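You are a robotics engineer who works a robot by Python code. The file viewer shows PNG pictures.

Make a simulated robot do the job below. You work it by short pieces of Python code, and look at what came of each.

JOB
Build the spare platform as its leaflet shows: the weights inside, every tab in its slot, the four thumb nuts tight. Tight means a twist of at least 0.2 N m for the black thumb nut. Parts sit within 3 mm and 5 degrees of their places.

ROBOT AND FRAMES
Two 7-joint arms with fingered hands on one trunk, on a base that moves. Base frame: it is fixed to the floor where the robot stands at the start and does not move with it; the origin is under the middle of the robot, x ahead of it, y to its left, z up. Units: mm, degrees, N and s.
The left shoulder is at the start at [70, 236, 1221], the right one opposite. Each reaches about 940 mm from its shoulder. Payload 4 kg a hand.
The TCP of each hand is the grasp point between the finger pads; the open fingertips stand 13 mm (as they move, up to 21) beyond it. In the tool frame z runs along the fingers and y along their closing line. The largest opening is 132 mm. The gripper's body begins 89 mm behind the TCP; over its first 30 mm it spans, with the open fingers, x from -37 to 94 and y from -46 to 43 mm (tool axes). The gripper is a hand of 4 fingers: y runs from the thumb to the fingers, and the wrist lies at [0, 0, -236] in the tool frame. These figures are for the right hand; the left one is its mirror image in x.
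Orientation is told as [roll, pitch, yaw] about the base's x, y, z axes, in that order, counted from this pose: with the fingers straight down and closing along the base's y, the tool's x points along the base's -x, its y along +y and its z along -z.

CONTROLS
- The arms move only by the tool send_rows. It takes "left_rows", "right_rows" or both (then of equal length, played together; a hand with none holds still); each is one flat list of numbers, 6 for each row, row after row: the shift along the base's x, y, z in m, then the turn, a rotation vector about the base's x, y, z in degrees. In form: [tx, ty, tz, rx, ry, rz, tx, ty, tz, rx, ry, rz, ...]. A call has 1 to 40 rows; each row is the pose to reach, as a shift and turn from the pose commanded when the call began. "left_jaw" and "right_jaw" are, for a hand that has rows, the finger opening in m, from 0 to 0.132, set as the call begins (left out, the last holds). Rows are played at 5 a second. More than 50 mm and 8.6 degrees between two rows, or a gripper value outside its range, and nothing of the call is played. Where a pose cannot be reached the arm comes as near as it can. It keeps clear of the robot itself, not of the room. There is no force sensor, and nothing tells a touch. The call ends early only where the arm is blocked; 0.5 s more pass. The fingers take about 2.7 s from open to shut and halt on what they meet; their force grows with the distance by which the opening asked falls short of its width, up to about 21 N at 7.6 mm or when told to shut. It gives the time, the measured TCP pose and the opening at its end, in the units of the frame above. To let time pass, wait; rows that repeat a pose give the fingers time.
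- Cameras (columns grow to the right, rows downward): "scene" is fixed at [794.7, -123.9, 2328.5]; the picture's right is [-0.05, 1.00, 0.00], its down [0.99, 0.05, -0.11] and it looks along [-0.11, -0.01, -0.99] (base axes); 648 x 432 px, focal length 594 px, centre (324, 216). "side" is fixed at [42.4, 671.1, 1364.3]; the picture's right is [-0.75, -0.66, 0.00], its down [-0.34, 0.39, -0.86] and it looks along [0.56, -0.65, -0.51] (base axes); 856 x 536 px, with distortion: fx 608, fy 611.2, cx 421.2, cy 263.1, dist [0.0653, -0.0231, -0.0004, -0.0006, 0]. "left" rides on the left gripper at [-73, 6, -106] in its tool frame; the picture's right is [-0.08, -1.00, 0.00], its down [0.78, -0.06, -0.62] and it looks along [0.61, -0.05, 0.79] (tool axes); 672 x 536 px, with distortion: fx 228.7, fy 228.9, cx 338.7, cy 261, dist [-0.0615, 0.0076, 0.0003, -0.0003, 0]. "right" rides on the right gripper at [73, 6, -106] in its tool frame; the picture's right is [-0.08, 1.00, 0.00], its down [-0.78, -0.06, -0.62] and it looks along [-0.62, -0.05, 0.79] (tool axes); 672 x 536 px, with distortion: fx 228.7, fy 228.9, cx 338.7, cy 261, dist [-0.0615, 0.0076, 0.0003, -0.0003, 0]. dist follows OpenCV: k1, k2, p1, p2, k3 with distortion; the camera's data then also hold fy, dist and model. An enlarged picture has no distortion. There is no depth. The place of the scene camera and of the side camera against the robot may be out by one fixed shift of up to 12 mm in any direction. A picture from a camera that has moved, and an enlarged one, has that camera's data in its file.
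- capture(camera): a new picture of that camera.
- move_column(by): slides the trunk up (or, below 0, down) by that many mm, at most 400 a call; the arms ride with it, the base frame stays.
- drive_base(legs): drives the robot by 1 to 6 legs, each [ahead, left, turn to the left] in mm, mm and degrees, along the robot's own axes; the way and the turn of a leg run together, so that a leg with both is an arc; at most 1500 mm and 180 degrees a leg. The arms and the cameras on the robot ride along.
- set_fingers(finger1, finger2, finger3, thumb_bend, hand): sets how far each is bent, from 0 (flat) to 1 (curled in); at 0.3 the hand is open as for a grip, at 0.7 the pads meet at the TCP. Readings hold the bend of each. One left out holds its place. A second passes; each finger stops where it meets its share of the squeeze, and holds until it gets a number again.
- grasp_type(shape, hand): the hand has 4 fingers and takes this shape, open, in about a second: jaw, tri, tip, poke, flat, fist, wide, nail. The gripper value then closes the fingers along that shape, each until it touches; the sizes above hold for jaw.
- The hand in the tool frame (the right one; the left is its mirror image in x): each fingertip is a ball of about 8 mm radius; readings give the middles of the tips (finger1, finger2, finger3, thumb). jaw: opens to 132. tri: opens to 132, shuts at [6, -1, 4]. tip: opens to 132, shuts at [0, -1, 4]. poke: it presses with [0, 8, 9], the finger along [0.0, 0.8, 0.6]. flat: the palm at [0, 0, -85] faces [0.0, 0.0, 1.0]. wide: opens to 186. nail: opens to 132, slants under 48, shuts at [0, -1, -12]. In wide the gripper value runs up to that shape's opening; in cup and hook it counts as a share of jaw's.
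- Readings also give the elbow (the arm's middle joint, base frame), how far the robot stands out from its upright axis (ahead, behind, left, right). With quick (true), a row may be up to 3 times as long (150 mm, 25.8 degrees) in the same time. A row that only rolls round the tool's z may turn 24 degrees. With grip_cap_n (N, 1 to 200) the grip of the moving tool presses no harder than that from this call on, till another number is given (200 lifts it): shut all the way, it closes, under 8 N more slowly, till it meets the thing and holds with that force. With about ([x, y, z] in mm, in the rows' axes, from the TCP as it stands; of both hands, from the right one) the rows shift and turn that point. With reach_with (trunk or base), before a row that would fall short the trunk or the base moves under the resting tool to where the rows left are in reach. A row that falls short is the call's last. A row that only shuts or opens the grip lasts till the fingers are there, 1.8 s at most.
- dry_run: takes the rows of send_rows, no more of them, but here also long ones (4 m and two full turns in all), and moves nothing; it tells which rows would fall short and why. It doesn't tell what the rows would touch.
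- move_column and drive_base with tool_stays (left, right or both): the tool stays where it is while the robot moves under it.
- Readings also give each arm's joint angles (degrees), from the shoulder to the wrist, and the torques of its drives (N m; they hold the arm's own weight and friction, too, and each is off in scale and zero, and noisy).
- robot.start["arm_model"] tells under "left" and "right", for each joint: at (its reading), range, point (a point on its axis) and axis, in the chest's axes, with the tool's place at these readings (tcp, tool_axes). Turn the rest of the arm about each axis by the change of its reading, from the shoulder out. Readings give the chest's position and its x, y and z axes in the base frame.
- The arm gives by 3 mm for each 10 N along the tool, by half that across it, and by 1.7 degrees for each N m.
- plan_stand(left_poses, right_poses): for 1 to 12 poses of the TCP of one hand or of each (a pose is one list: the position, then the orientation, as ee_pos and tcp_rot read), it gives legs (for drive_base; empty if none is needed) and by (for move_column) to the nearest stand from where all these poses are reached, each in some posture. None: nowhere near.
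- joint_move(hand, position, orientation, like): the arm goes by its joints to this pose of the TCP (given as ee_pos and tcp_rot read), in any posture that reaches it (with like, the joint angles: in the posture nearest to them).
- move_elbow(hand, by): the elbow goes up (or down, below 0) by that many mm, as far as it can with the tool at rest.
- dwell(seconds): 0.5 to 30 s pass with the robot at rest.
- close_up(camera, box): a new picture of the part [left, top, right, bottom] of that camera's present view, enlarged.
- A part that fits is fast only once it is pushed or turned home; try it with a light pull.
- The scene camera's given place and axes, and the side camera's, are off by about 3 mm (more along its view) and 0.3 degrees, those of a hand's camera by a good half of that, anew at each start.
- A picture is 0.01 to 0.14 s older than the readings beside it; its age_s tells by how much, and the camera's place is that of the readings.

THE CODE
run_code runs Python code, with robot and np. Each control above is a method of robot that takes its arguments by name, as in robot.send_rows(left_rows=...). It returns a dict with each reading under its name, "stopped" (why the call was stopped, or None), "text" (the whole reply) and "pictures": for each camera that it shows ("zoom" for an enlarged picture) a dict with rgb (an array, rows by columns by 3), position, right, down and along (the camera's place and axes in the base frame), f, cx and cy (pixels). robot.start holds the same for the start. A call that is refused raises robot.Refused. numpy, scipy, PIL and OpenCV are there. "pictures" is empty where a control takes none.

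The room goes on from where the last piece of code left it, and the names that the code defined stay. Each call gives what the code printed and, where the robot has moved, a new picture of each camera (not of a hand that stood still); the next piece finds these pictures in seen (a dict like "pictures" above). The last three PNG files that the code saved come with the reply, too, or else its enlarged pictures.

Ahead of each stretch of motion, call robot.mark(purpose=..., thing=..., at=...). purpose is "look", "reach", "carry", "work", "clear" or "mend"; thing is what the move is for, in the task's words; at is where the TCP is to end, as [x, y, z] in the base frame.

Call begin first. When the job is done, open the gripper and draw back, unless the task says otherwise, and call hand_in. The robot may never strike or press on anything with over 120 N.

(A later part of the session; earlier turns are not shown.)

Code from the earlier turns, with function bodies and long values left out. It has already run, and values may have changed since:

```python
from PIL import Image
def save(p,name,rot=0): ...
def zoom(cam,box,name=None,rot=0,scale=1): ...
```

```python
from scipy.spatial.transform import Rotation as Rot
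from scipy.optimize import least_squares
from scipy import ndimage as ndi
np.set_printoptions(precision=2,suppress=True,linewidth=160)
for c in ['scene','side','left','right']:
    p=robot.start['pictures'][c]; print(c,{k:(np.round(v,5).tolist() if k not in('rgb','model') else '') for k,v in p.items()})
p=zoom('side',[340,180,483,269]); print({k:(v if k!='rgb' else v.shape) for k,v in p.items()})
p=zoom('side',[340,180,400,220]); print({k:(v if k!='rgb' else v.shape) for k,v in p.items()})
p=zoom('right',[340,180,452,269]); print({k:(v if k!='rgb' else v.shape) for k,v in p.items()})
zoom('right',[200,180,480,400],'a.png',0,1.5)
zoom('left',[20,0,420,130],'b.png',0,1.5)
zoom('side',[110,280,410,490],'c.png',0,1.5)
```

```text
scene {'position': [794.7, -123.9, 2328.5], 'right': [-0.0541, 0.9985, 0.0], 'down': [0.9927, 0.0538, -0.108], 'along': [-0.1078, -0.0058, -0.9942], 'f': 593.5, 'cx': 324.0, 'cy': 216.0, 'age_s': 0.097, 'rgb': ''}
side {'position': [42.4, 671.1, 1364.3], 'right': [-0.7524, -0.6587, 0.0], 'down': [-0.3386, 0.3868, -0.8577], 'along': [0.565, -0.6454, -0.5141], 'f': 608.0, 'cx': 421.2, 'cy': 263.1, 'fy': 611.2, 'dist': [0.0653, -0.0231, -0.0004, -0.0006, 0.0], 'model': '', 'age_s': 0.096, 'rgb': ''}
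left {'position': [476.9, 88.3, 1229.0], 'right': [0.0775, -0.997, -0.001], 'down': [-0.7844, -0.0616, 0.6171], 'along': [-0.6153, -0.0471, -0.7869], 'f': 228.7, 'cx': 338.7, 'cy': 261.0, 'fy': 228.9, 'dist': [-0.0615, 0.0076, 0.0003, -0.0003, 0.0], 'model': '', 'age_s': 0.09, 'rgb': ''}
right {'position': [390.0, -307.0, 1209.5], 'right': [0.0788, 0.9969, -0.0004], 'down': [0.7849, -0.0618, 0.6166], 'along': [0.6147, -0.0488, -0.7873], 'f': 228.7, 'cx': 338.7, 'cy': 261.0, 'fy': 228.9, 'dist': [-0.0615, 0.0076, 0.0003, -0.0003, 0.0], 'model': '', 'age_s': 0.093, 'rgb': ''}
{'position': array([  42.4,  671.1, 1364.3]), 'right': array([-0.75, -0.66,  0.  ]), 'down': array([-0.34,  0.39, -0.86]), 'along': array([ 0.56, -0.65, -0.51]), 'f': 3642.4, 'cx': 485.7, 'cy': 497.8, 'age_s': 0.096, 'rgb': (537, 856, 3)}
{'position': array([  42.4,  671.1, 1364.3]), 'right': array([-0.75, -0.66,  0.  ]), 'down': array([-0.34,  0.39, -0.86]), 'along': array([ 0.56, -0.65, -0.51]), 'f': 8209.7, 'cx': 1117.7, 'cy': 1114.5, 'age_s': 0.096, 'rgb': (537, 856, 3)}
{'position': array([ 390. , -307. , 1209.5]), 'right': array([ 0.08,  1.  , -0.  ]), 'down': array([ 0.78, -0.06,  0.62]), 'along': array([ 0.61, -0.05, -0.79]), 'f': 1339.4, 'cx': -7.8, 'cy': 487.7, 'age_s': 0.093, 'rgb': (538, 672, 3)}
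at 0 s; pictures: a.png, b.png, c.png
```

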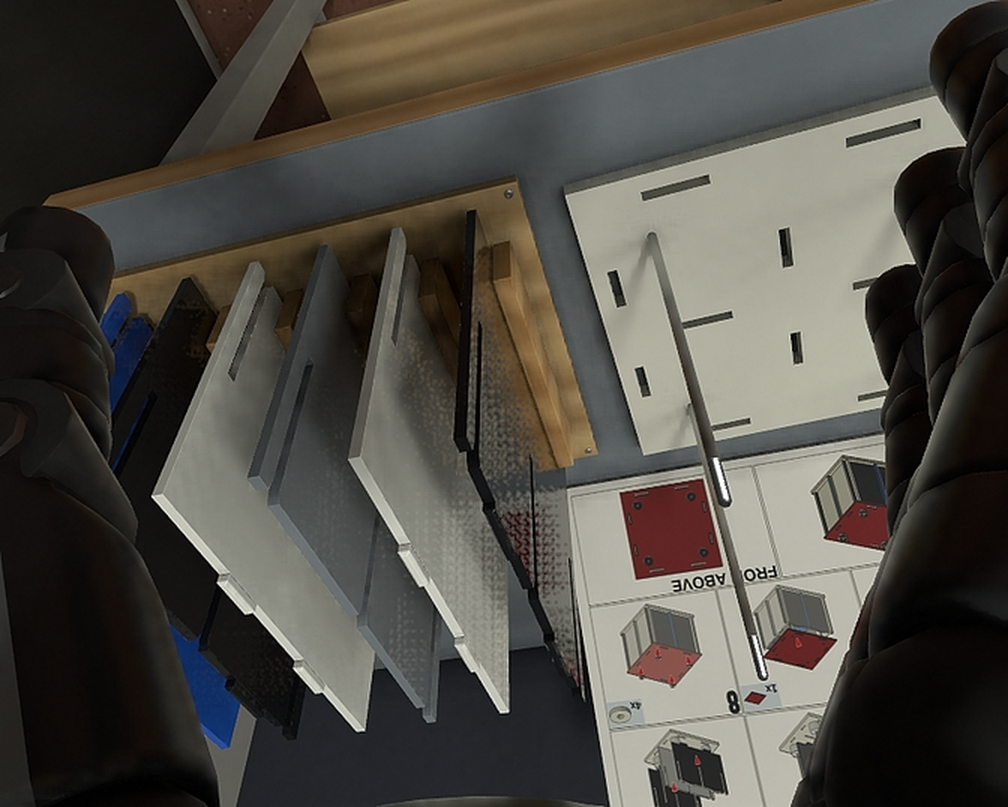

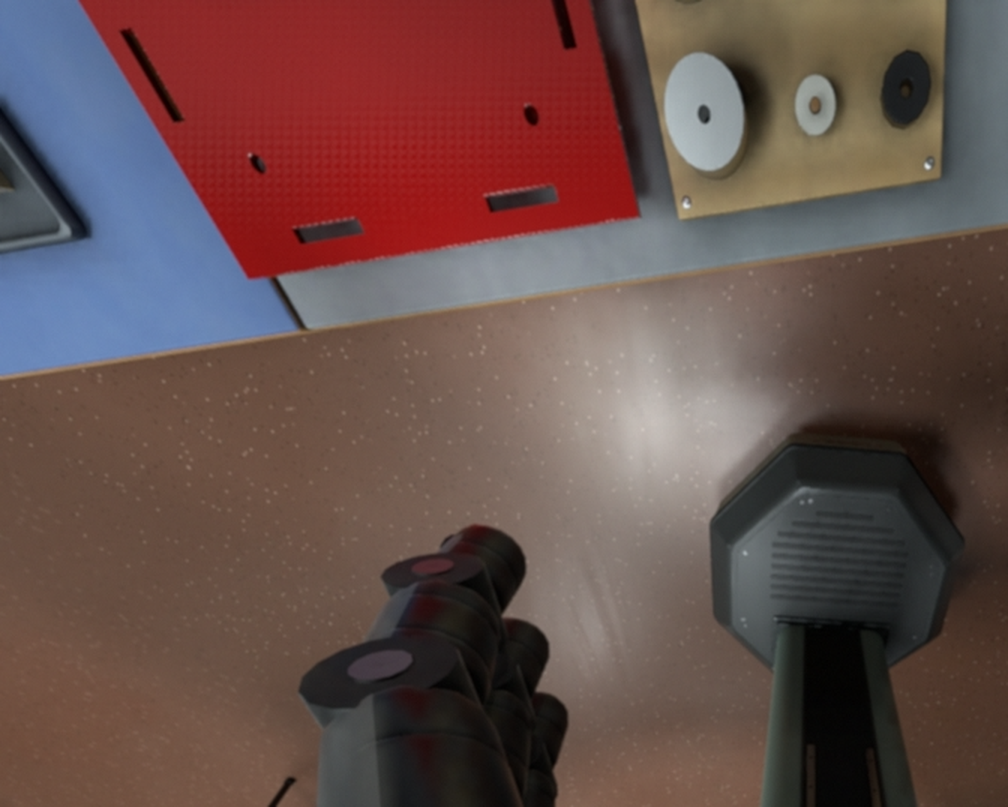

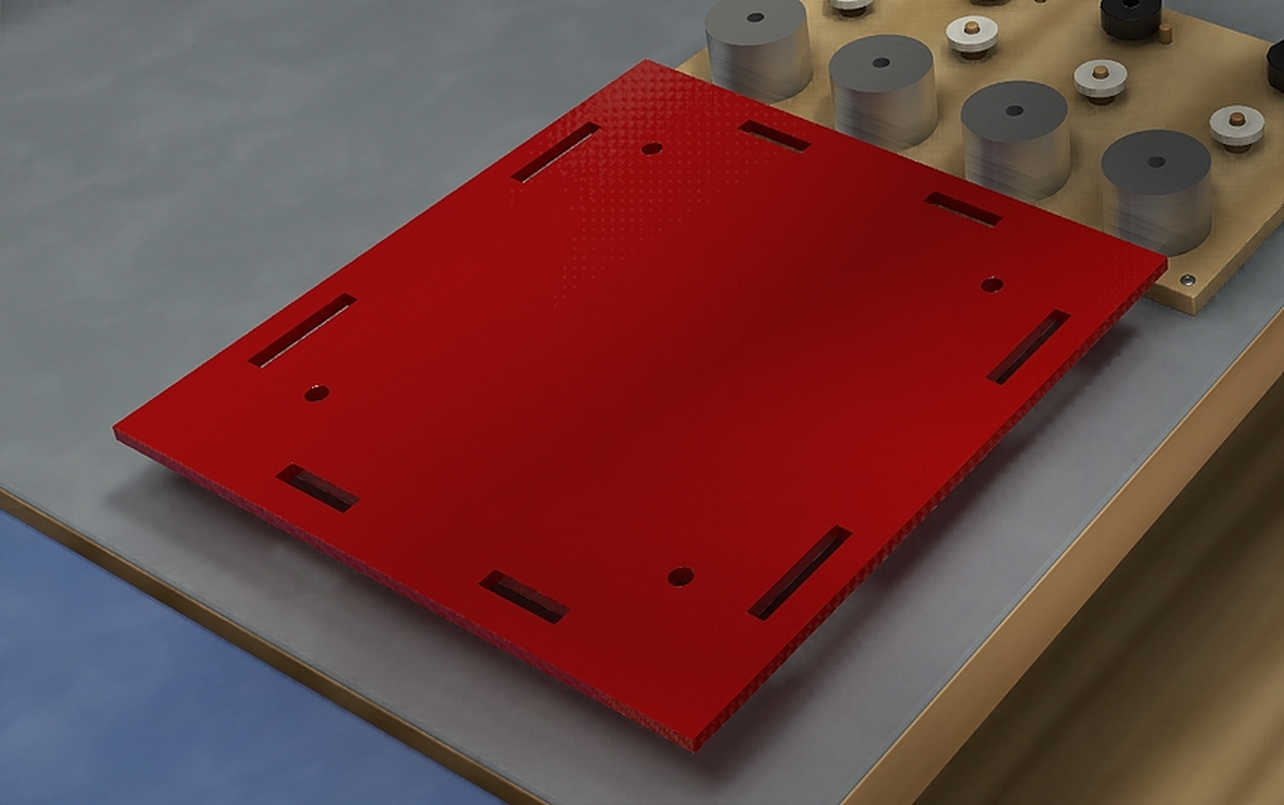

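```python
class V:
    def __init__(s,p,cam,scale=1,st=None):
        s.cam=cam; s.rgb=np.asarray(p['rgb']).astype(np.uint8)
        s.scale=scale
        s.f=p['f']*scale; s.cx=p['cx']*scale; s.cy=p['cy']*scale
        s.C0=np.array(p['position'],float); R=np.array([p['right'],p['down'],p['along']],float).T
        u,_,vt=np.linalg.svd(R); s.R0=u@vt
        if scale!=1: s.rgb=np.array(Image.fromarray(s.rgb).resize((int(round(s.rgb.shape[1]*scale)),int(round(s.rgb.shape[0]*scale))),Image.BICUBIC))
    def pose(s,cor=None):
        c=(COR if cor is None else cor)[s.cam]
        return s.C0+s.R0@c[:3], s.R0@Rot.from_rotvec(np.radians(c[3:6])).as_matrix()
    def proj(s,P,cor=None):
        C,R=s.pose(cor); q=(np.asarray(P,float)-C)@R
        return np.stack([s.cx+s.f*q[...,0]/q[...,2], s.cy+s.f*q[...,1]/q[...,2]],-1)
    def ray(s,px,cor=None):
        C,R=s.pose(cor); d=R@np.array([(px[0]-s.cx)/s.f,(px[1]-s.cy)/s.f,1.]); return C,d/np.linalg.norm(d)
    def onz(s,px,z):
        C,d=s.ray(px); return C+d*(z-C[2])/d[2]
    def onplane(s,px,P,n):
        C,d=s.ray(px); return C+d*np.dot(np.asarray(P)-C,n)/np.dot(d,n)
    def save(s,name): Image.fromarray(s.rgb).save(name); return s
COR={c:np.zeros(6) for c in ['scene','side','left','right']}
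def Z(cam,box,scale=1,name=None):
    v=V(zoom(cam,box),cam,scale)
    if name: v.save(name)
    return v
def tri(*obs):
    A=np.zeros((3,3));b=np.zeros(3);rs=[]
    for v,px in obs:
        C,d=v.ray(px); M=np.eye(3)-np.outer(d,d); A+=M;b+=M@C; rs.append((C,M))
    P=np.linalg.solve(A,b); return P,[round(float(np.linalg.norm(M@(P-C))),2) for C,M in rs]
sA=Z('scene',[110,195,285,345],2); sB=Z('scene',[240,190,400,320],2); sC=Z('scene',[370,155,580,295],2)
dA=Z('side',[400,70,600,230],1.5); dB=Z('side',[320,100,540,290],1.5); dC=Z('side',[260,245,470,375],1.5); dD=Z('side',[110,280,410,490],1.5)
rA=Z('right',[200,180,480,400],1.5); lA=Z('left',[20,0,420,130],1.5)
OBS={
'bNR':[(sB,(273,173)),(dB,(987,501)),(rA,(565,194))],
'bNL':[(sB,(905,67)),(dB,(764,745)),(dC,(1213,194))],
'bFL':[(sB,(1017,703)),(dB,(256,601))],
'bFR':[(sB,(374,813)),(dB,(533,396)),(rA,(644,454))],
'rodNR':[(sB,(364.5,217)),(rA,(727,503))],
'rodNL':[(sB,(832,138)),(dB,(725,209))],
'rodFL':[(sB,(914,608)),(dB,(376,143))],
'rodFR':[(sB,(441,689)),(dB,(565,39)),(rA,(764,678))],
'sl_N1':[(sB,(443,183)),(dB,(906,549)),(rA,(675,187))],
'sl_N2':[(sB,(747,132)),(dB,(797,664)),(rA,(883,133))],
'sl_M1':[(sB,(489,463)),(rA,(706,320))],
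'sl_M2':[(sB,(795,411)),(dB,(572,604))],
'sl_F1':[(sB,(536,746)),(dB,(495,449))],
'sl_R1':[(sB,(343,369)),(dB,(823,476)),(rA,(616,288))],
'sl_R2':[(sB,(380,600)),(dB,(658,438)),(rA,(642,381))],
'sl_C1':[(sB,(623,322)),(dB,(723,571)),(rA,(786,247))],
'sl_C2':[(sB,(662,552)),(dB,(549,527)),(rA,(796,348))],
'sl_L1':[(sB,(903,274)),(dB,(608,679))],
'sl_L2':[(sB,(943,504)),(dB,(426,629))],
'rk_s1':[(sB,(187,167)),(dA,(748,727)),(rA,(508,194))],
'rk_s2':[(sB,(264,798)),(dA,(231,600)),(rA,(588,451))],
'tr_s1':[(sC,(88,202)),(dC,(1168,353)),(lA,(929,163))],
'tr_s2':[(sC,(436,156)),(dC,(873,661)),(lA,(686,203))],
'tr_s3':[(sC,(177,806)),(dC,(403,103))],
'w1':[(sC,(405,217.5)),(dC,(823,474)),(lA,(704,114))],
'w2':[(sC,(430,374.5)),(dC,(598.5,393.5))],
'w3':[(sC,(454.5,533.5)),(dC,(388,318))],
'w4':[(sC,(480,693)),(dC,(189.5,246.5))],
'n1':[(sC,(138,258)),(dC,(1048,307)),(lA,(906,87))],
'n2':[(sC,(170,452.5)),(dC,(783.5,223.5))],
'n3':[(sC,(208,622)),(dC,(560,162))],
'n4':[(sC,(208,729.5)),(dC,(449.5,111))],
'pg1':[(sC,(256,242.5)),(dC,(952,401)),(lA,(815,104))],
'pg2':[(sC,(280,398)),(dC,(736,328))],
'pg3':[(sC,(303.5,555)),(dC,(532,258))],
'pg4':[(sC,(327,713.5)),(dC,(339,192))],
'lhNR':[(sC,(629,211.5)),(dD,(991.5,284.5)),(lA,(531,114))],
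'lhNL':[(sC,(1010,161)),(dD,(680,576)),(lA,(257,162))],
'lhFL':[(sC,(1076.5,543)),(dD,(316.5,393))],
'lhFR':[(sC,(691,595)),(dD,(651.5,148.5))],
'lNR':[(sC,(505,121)),(dD,(1167,257)),(lA,(639,215))],
'lNL':[(sC,(1098,42)),(dD,(696,740)),(lA,(248,278))],
'lFL':[(sC,(1203,637)),(dD,(113,428))],
'lFR':[(sC,(599,719)),(dD,(647,59))],
}
for k,o in OBS.items(): print(k,*tri(*o))
```

```text
bNR [ 636.86 -287.69  801.26] [1.53, 1.76, 2.67]
bNL [583.04 -45.09 802.18] [0.29, 0.18, 0.3]
bFL [826.75   9.78 802.8 ] [0.59, 0.59]
bFR [ 880.59 -232.5   800.23] [2.14, 3.19, 4.33]
rodNR [ 670.98 -233.93 1001.51] [1.66, 1.66]
rodNL [ 636.97  -79.15 1007.77] [0.21, 0.21]
rodFL [ 792.8   -44.03 1007.8 ] [0.23, 0.23]
rodFR [ 826.98 -198.83 1005.17] [1.43, 3.69, 4.39]
sl_N1 [ 637.17 -221.78  801.36] [1.19, 1.8, 2.53]
sl_N2 [ 610.94 -105.3   801.22] [0.65, 1.83, 2.28]
sl_M1 [ 744.44 -195.84  796.89] [2.9, 2.9]
sl_M2 [719.46 -81.1  802.57] [0.37, 0.37]
sl_F1 [ 853.06 -173.47  803.13] [0.6, 0.6]
sl_R1 [ 711.27 -256.05  801.39] [1.43, 2.22, 3.19]
sl_R2 [ 799.32 -236.14  800.66] [1.49, 2.85, 3.79]
sl_C1 [ 687.18 -149.1   800.97] [1.22, 2.16, 3.0]
sl_C2 [ 775.4  -129.12  800.52] [0.96, 2.89, 3.43]
sl_L1 [664.12 -42.   802.86] [0.32, 0.32]
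sl_L2 [752.25 -22.19 802.68] [0.5, 0.5]
rk_s1 [ 635.92 -321.92  797.5 ] [1.42, 1.34, 2.32]
rk_s2 [ 877.26 -275.92  796.69] [1.66, 2.88, 3.93]
tr_s1 [546.51  21.73 798.48] [1.79, 0.67, 2.33]
tr_s2 [518.83 166.78 798.22] [0.68, 0.18, 0.52]
tr_s3 [798.04  68.37 798.9 ] [0.87, 0.87]
w1 [550.58 149.36 827.95] [0.83, 0.23, 0.66]
w2 [615.58 161.41 827.87] [0.49, 0.49]
w3 [680.61 173.65 827.79] [0.49, 0.49]
w4 [745.28 186.15 828.13] [0.56, 0.56]
n1 [571.13  42.31 812.75] [1.81, 0.64, 2.3]
n2 [652.21  57.51 812.69] [0.49, 0.49]
n3 [721.61  76.04 812.93] [0.49, 0.49]
n4 [765.84  77.83 813.06] [0.55, 0.55]
pg1 [561.71  90.82 812.79] [1.36, 0.35, 1.61]
pg2 [626.82 102.22 812.28] [0.31, 0.31]
pg3 [691.74 114.51 812.37] [0.48, 0.48]
pg4 [756.71 126.79 812.39] [0.71, 0.71]
lhNR [543.51 240.97 828.26] [0.54, 0.69, 0.52]
lhNL [514.21 397.74 826.48] [1.59, 1.34, 1.89]
lhFL [670.86 428.41 828.91] [0.75, 0.75]
lhFR [700.73 271.13 828.72] [0.69, 0.69]
lNR [508.31 188.78 828.07] [0.59, 0.21, 0.71]
lNL [461.81 433.05 825.43] [2.18, 0.6, 2.07]
lFL [706.46 480.88 828.17] [0.73, 0.73]
lFR [753.21 234.9  828.43] [0.56, 0.56]
at 0 s; pictures: 028_zoom.png, 029_zoom.png, 030_zoom.png
```

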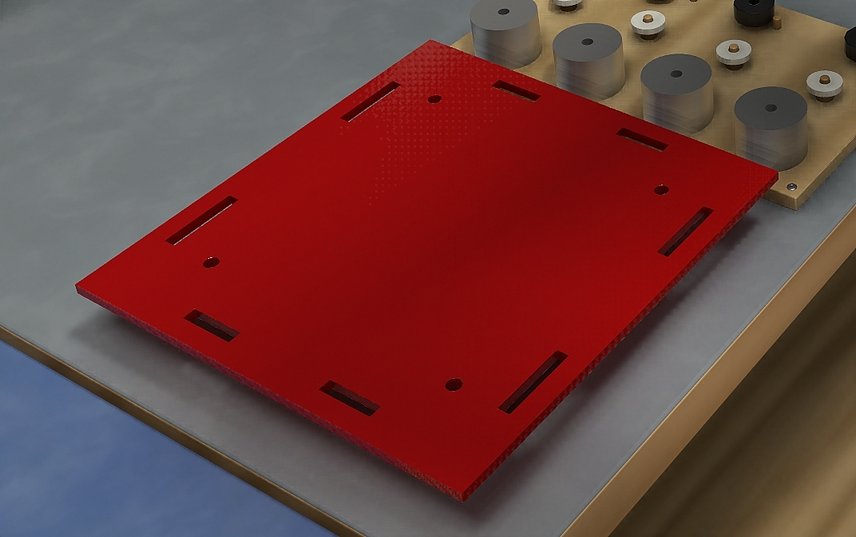

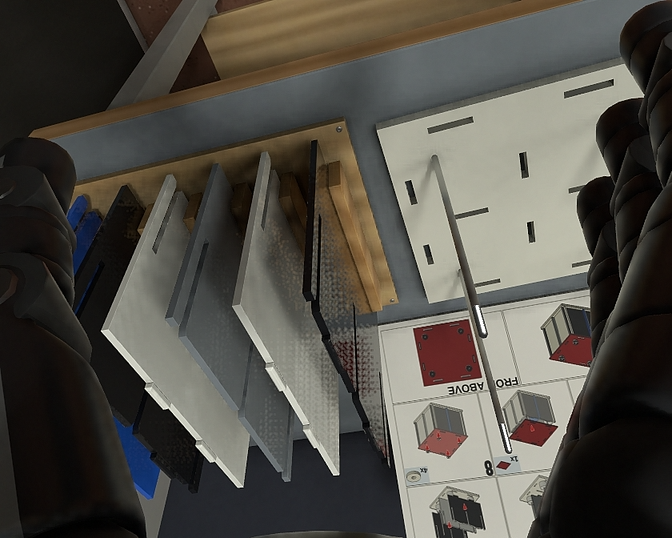

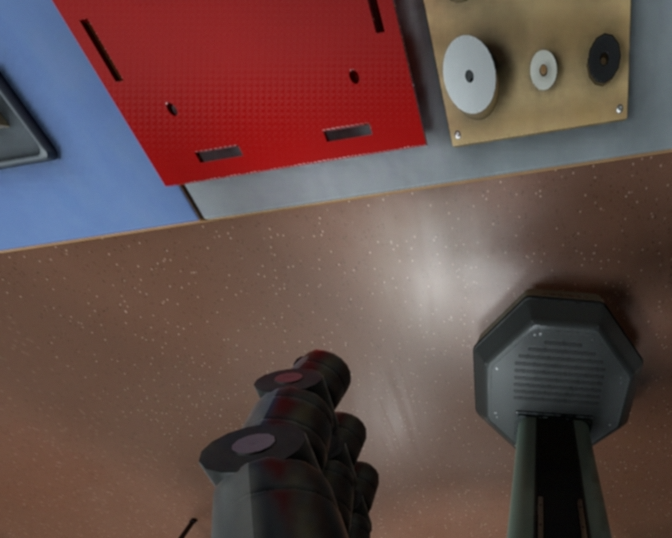

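```python
def blank(): Image.new('RGB',(8,8)).save('z.png')
def bundle(OBS,levels=(),verts=(),w=1.0):
    names=list(OBS); P0=np.array([tri(*OBS[k])[0] for k in names]); cams=list(COR)
    def un(x): return {c:x[6*i:6*i+6] for i,c in enumerate(cams)}, x[24:27], x[27:].reshape(-1,3)
    def res(x):
        cor,sh,P=un(x); r=[]
        for i,k in enumerate(names):
            for v,px in OBS[k]:
                r+=list((v.proj(P[i],cor)-px)/(1.0 if v.cam!='left' else 1.5))
        for c in cams:
            v={'scene':sB,'side':dB}.get(c)
            if v: r+=list((v.R0@cor[c][:3]-sh)/3)+list(cor[c][3:]/0.25)
            else: r+=list(cor[c][:3]/1.5)+list(cor[c][3:]/0.2)
        r+=list(sh/7)
        for L in levels:
            z=np.array([P[names.index(k)][2] for k in L]); r+=list((z-z.mean())/0.2)
        return np.array(r)
    s=least_squares(res,np.r_[np.concatenate([COR[c] for c in cams]),np.zeros(3),P0.ravel()],loss='soft_l1')
    cor,sh,P=un(s.x); COR.update(cor); print('shift',sh,'rms',np.sqrt(np.mean(s.fun**2)))
    return dict(zip(names,P))
LV=[[k for k in OBS if k[0]=='b' or k.startswith('sl_')],[k for k in OBS if k.startswith('rod')],[k for k in OBS if k[0]=='l'],['w1','w2','w3','w4'],['pg1','pg2','pg3','pg4'],['tr_s1','tr_s2','tr_s3']]
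PT=bundle(OBS,LV); print(COR)
for k in PT: print(k,PT[k],tri(*OBS[k])[1])
sR1=Z('scene',[115,200,223,272],2,'a.png'); sR2=Z('scene',[125,268,233,340],2,'b.png')
dR=Z('side',[410,70,590,140],1.5,'c.png')
```

```text
shift [ 1.    3.1  -6.11] rms 0.3977384045307715
{'scene': array([ 3.66,  1.29,  5.28, -0.05, -0.03, -0.07]), 'side': array([-3.26,  7.41,  3.06, -0.04,  0.05, -0.11]), 'left': array([ 0.03,  1.1 , -0.4 , -0.03, -0.06, -0.03]), 'right': array([-0.03, -0.07,  0.88, -0.07, -0.02,  0.08])}
bNR [ 639.5  -286.27  793.73] [0.18, 0.21, 0.04]
bNL [584.02 -42.43 793.77] [0.19, 0.26, 0.17]
bFL [828.08  12.75 793.78] [0.05, 0.05]
bFR [ 883.59 -230.97  793.75] [0.61, 0.3, 0.41]
rodNR [ 673.59 -232.17  999.4 ] [0.08, 0.08]
rodNL [638.13 -76.18 999.38] [0.08, 0.08]
rodFL [794.11 -40.87 999.33] [0.11, 0.11]
rodFR [ 829.73 -196.8   999.45] [0.1, 0.07, 0.1]
sl_N1 [ 639.76 -219.89  793.76] [0.1, 0.09, 0.04]
sl_N2 [ 613.21 -102.63  793.8 ] [0.06, 0.09, 0.11]
sl_M1 [ 747.35 -195.17  793.77] [1.39, 1.39]
sl_M2 [720.74 -78.34 793.78] [0.12, 0.12]
sl_F1 [ 854.72 -170.89  793.8 ] [0.0, 0.0]
sl_R1 [ 714.22 -254.4   793.81] [0.3, 0.15, 0.2]
sl_R2 [ 802.34 -234.32  793.78] [0.21, 0.18, 0.24]
sl_C1 [ 689.86 -146.8   793.77] [0.21, 0.19, 0.13]
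sl_C2 [ 778.1  -126.73  793.78] [0.24, 0.18, 0.24]
sl_L1 [665.32 -39.26 793.83] [0.12, 0.12]
sl_L2 [753.5  -19.32 793.78] [0.04, 0.04]
rk_s1 [ 638.57 -320.75  789.46] [0.29, 0.21, 0.42]
rk_s2 [ 880.35 -274.34  789.88] [0.18, 0.14, 0.17]
tr_s1 [547.54  23.04 789.82] [0.08, 0.05, 0.03]
tr_s2 [519.53 169.5  789.79] [0.21, 0.21, 0.37]
tr_s3 [799.35  71.43 789.84] [0.24, 0.24]
w1 [551.56 151.95 819.32] [0.1, 0.13, 0.03]
w2 [616.48 164.5  819.33] [0.08, 0.08]
w3 [681.45 176.83 819.29] [0.01, 0.01]
w4 [746.24 189.34 819.33] [0.04, 0.04]
n1 [572.34  43.66 803.98] [0.19, 0.14, 0.32]
n2 [653.23  60.47 804.08] [0.05, 0.05]
n3 [722.67  79.06 804.17] [0.04, 0.04]
n4 [766.97  80.89 804.21] [0.03, 0.03]
pg1 [562.91  92.58 803.8 ] [0.17, 0.11, 0.19]
pg2 [627.7  105.19 803.75] [0.11, 0.11]
pg3 [692.7  117.58 803.74] [0.02, 0.02]
pg4 [757.72 129.99 803.72] [0.12, 0.12]
lhNR [544.17 244.38 820.05] [0.18, 0.17, 0.12]
lhNL [514.21 401.8  820.04] [0.18, 0.23, 0.14]
lhFL [671.57 431.78 820.07] [0.11, 0.11]
lhFR [701.55 274.4  820.02] [0.12, 0.12]
lNR [508.65 191.8  819.97] [0.13, 0.11, 0.17]
lNL [461.18 436.97 819.98] [0.6, 0.62, 0.15]
lFL [706.88 484.28 819.95] [0.01, 0.01]
lFR [754.04 238.19 819.96] [0.07, 0.07]
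at 0 s; pictures: a.png, b.png, c.png
```

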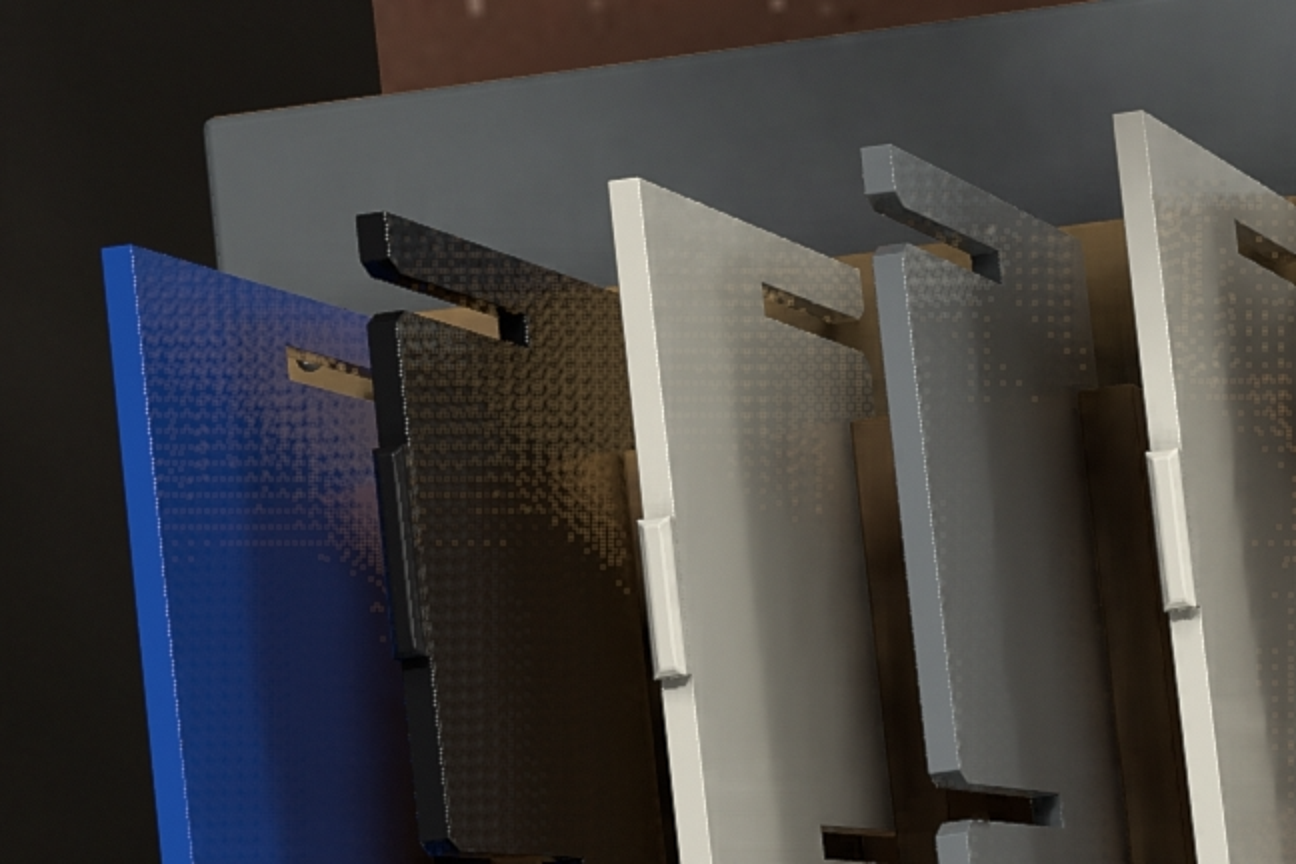

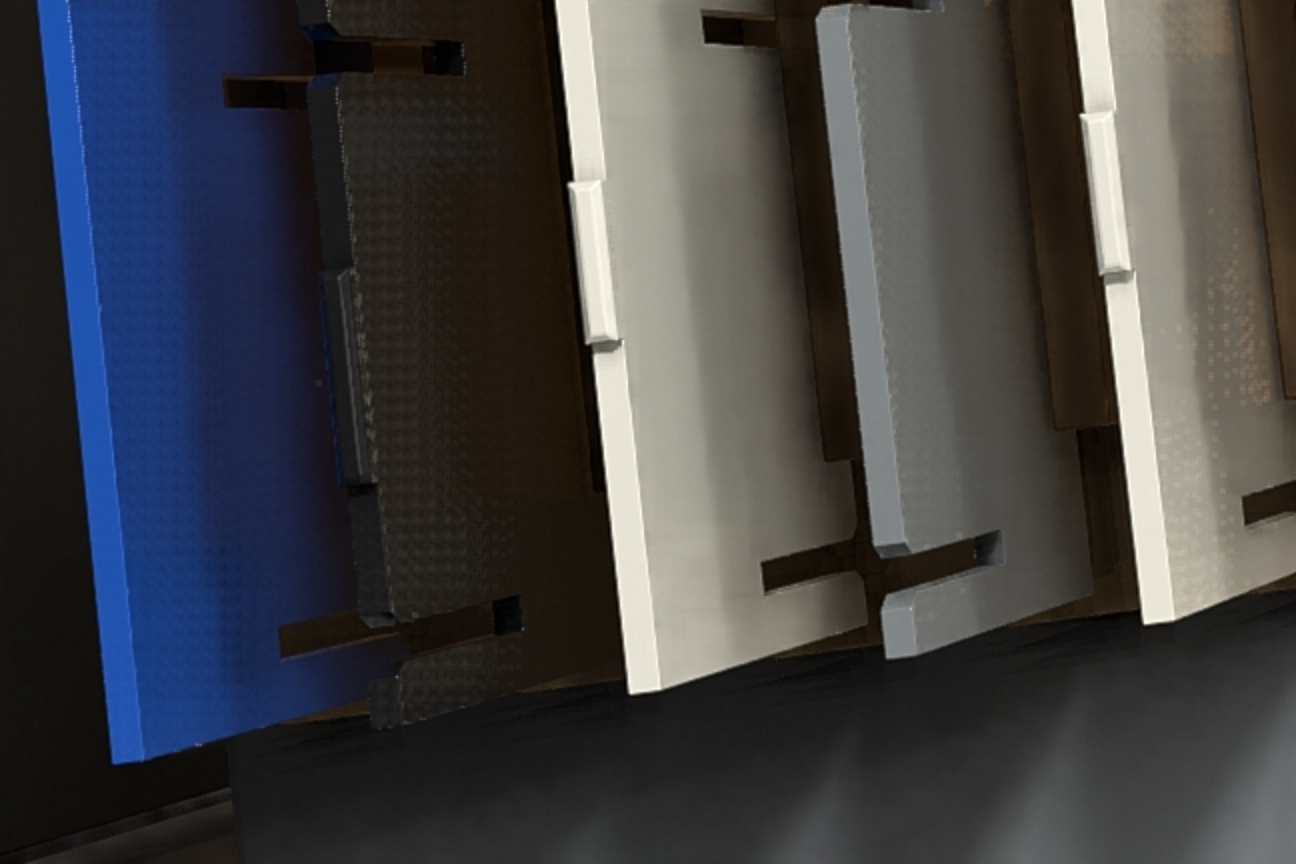

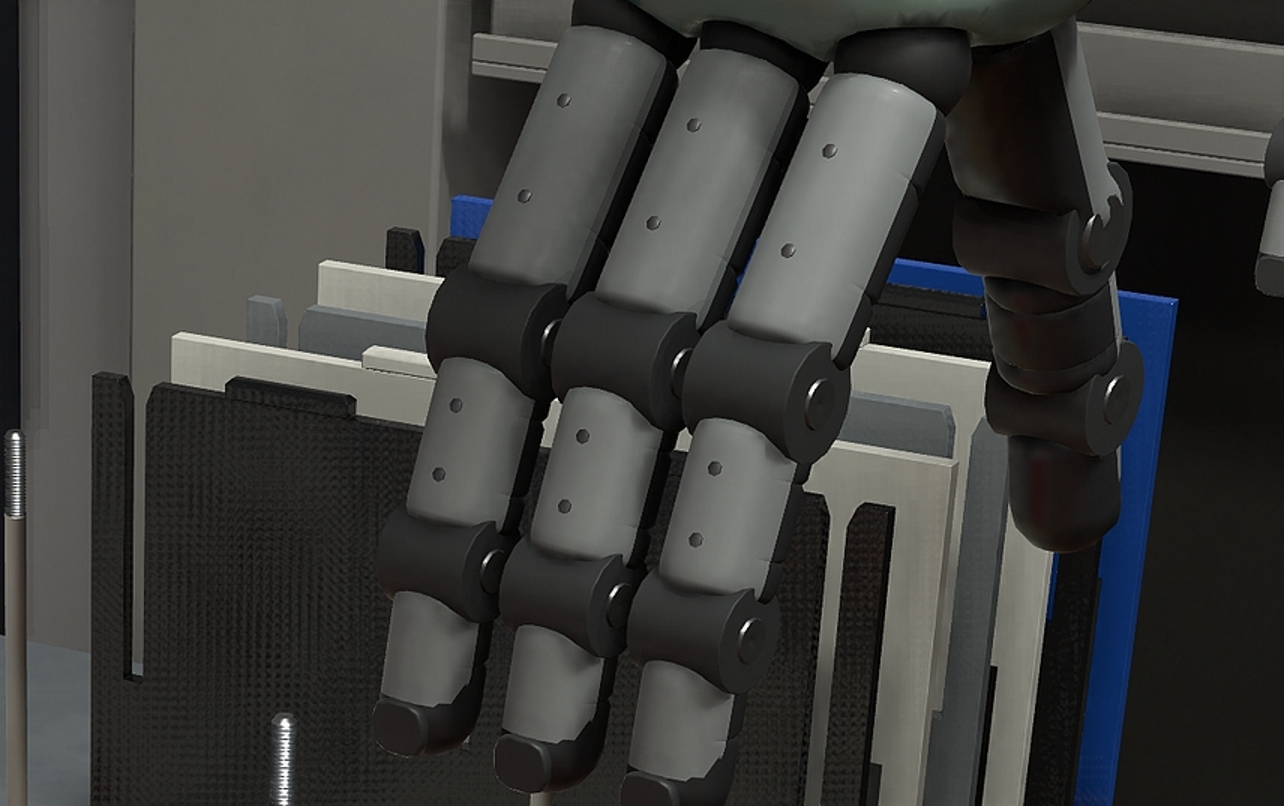

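```python
O2={'pF_blue':[(sR2,(143,760)),(dR,(452,198))],'pF_black2':[(sR2,(400,724)),(dR,(387,231))],'pF_cream2':[(sR2,(660,690)),(dR,(319,264)),(rA,(365,732))],
'pF_grey':[(sR2,(917,655)),(dR,(247,300))],'pF_cream1':[(sR2,(1173,620)),(dR,(172,336)),(rA,(508,713))],'pF_black1':[(sA,(917,699)),(dR,(92,376))],
'pN_blue':[(sR1,(131,244)),(dR,(1174,301))],'pN_cream1':[(sR1,(1141,110)),(dR,(951,463)),(rA,(360,460))],'pN_black1':[(sA,(842,66)),(dR,(888,509)),(rA,(466,443))],'pN_cream2':[(sR1,(638,177)),(rA,(163,499))],'pN_grey':[(sR1,(890,143)),(rA,(259,476))]}
for k,o in O2.items(): print(k,*tri(*o))
def planeinfo(name,v,pts):
    F=tri(*O2['pF_'+name])[0]; N=tri(*O2['pN_'+name])[0]; u=F-N; L=np.linalg.norm(u); u/=L; n=np.array([-u[1],u[0],0]); M=(F+N)/2
    print(name,'len',L,'ang',np.degrees(np.arctan2(u[1],u[0])),M)
    for p in pts:
        Q=v.onplane(p,M,n)-M; print('  ',p,round(Q@u,1),round(Q[2],1))
planeinfo('black1',dA,[(252,157),(251,561),(775,683),(274,372),(288,370),(293,166),(347,168),(350,160),(436,175),(438,186),(752,467),(768,469),(306,527),(690,612)])
planeinfo('cream1',sR1,[(1180,450),(1198,610)])
planeinfo('cream1',sR2,[(1112,112),(1132,272)])
planeinfo('cream1',rA,[(402,230),(394,345),(398,320),(408,255)])
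planeinfo('cream2',sR1,[(763,283),(763,316),(860,270),(863,320),(822,826)])
planeinfo('cream2',sR2,[(702,11),(703,43),(762,562),(764,595),(866,622)])
planeinfo('grey',sR1,[(998,250),(1001,282),(897,192),(906,245),(1058,793),(1060,826)])
# base-plate frame
c=np.mean([PT[k] for k in['rodNR','rodNL','rodFL','rodFR']],0); u=(PT['rodFR']+PT['rodFL']-PT['rodNR']-PT['rodNL']); print(c,np.degrees(np.arctan2(u[1],u[0])))
u/=np.linalg.norm(u); n=np.array([-u[1],u[0],0])
for k in PT:
    if k[0]=='b' or k.startswith('sl') or k.startswith('rod'): print(k,round((PT[k]-c)@u,1),round((PT[k]-c)@n,1))
for p in [(391,184),(495,168),(393,199),(496,183),(330,332),(345,330),(342,409),(357,407)]:
    Q=sB.onz(p,793.8)-c; print(p,round(Q@u,1),round(Q@n,1))
print('table edge',[sA.onz(p,782) for p in [(273,88),(900,3),(352,860)]],[sC.onz(p,782) for p in [(3,146),(1088,6),(1240,860)]])
print(dC.onplane((1213,231),PT['bNL'],u), dC.onplane((884,717),PT['tr_s2']+np.array([-5,5,0]),u))
Z('scene',[380,180,488,252],2,'a.png');Z('side',[440,120,476,185],1.5,'b.png'); Z('side',[385,295,445,335],1.5,'c.png')
```

```text
pF_blue [ 931.63 -530.39  982.65] [0.28, 0.28]
pF_black2 [ 922.6  -483.34  982.28] [0.11, 0.11]
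pF_cream2 [ 913.5  -435.34  983.37] [0.2, 0.89, 0.77]
pF_grey [ 904.59 -388.57  982.29] [0.23, 0.23]
pF_cream1 [ 895.59 -341.54  983.11] [0.27, 0.53, 0.56]
pF_black1 [ 885.87 -293.96  982.61] [0.17, 0.17]
pN_blue [ 685.61 -577.26  983.19] [0.3, 0.3]
pN_cream1 [ 650.12 -388.09  983.99] [0.2, 0.74, 0.83]
pN_black1 [ 641.34 -340.83  984.59] [0.33, 1.28, 1.44]
pN_cream2 [ 668.2  -481.4   986.09] [0.22, 0.22]
pN_grey [ 658.8  -435.12  983.67] [0.04, 0.04]
black1 len 248.98306213176167 ang 10.849605391742056 [ 763.6  -317.39  983.6 ]
   (252, 157) 124.4 -0.8
   (251, 561) 125.6 -182.9
   (775, 683) -124.5 -182.0
   (274, 372) 113.8 -92.5
   (288, 370) 106.9 -90.3
   (293, 166) 104.8 -1.6
   (347, 168) 79.3 1.4
   (350, 160) 77.9 4.9
   (436, 175) 38.3 4.7
   (438, 186) 37.3 0.4
   (752, 467) -106.7 -91.2
   (768, 469) -113.5 -90.6
   (306, 527) 97.5 -160.6
   (690, 612) -85.0 -159.3
cream1 len 249.85044811926315 ang 10.738679101992158 [ 772.86 -364.82  983.55]
   (1180, 450) -60.1 -0.2
   (1198, 610) -29.7 -0.1
cream1 len 249.85044811926315 ang 10.738679101992158 [ 772.86 -364.82  983.55]
   (1112, 112) 30.3 1.9
   (1132, 272) 60.3 -0.1
cream1 len 249.85044811926315 ang 10.738679101992158 [ 772.86 -364.82  983.55]
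   (402, 230) -122.3 -181.7
   (394, 345) -109.1 -89.9
   (398, 320) -109.0 -110.9
   (408, 255) -109.0 -173.3
cream2 len 249.6070667411379 ang 10.635063412565447 [ 790.85 -458.37  984.73]
   (763, 283) -112.3 -89.6
   (763, 316) -105.4 -86.7
   (860, 270) -122.8 -179.6
   (863, 320) -111.8 -177.4
   (822, 826) -2.5 -91.3
cream2 len 249.6070667411379 ang 10.635063412565447 [ 790.85 -458.37  984.73]
   (702, 11) -2.3 -91.2
   (703, 43) 4.2 -89.2
   (762, 562) 107.7 -92.9
   (764, 595) 114.1 -91.7
   (866, 622) 126.4 -181.0
grey len 250.16624372952006 ang 10.724602335440347 [ 781.7  -411.85  982.98]
   (998, 250) -113.2 -90.0
   (1001, 282) -106.6 -89.5
   (897, 192) -115.8 -0.6
   (906, 245) -105.9 -3.5
   (1058, 793) -3.0 -90.1
   (1060, 826) 3.7 -88.5
[ 733.89 -136.51  999.39] 12.759960193280413
bNR -125.1 -125.2
bNL -125.4 124.9
bFL 124.8 124.8
bFR 125.1 -125.2
rodNR -79.9 -80.0
rodNL -80.1 80.0
rodFL 79.9 80.0
rodFR 80.2 -80.0
sl_N1 -110.2 -60.5
sl_N2 -110.2 59.7
sl_M1 0.2 -60.2
sl_M2 0.0 59.6
sl_F1 110.3 -60.2
sl_R1 -45.2 -110.6
sl_R2 45.2 -110.5
sl_C1 -45.2 -0.3
sl_C2 45.3 -0.2
sl_L1 -45.4 110.0
sl_L2 45.0 110.0
(391, 184) -113.3 -80.6
(495, 168) -112.7 -39.6
(393, 199) -107.3 -80.8
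(496, 183) -106.8 -40.2
(330, 332) -60.2 -113.2
(345, 330) -60.0 -107.3
(342, 409) -29.9 -113.3
(357, 407) -29.7 -107.4
table edge [array([ 642.15, -631.14,  782.  ]), array([ 587.53, -349.66,  782.  ]), array([ 983.49, -565.2 ,  782.  ])] [array([524.1 , -13.52, 782.  ]), array([437.83, 447.09, 782.  ]), array([796.88, 515.96, 782.  ])]
[584.24 -43.41 780.87] [515.45 170.41 775.45]
at 0 s; pictures: a.png, b.png, c.png
```

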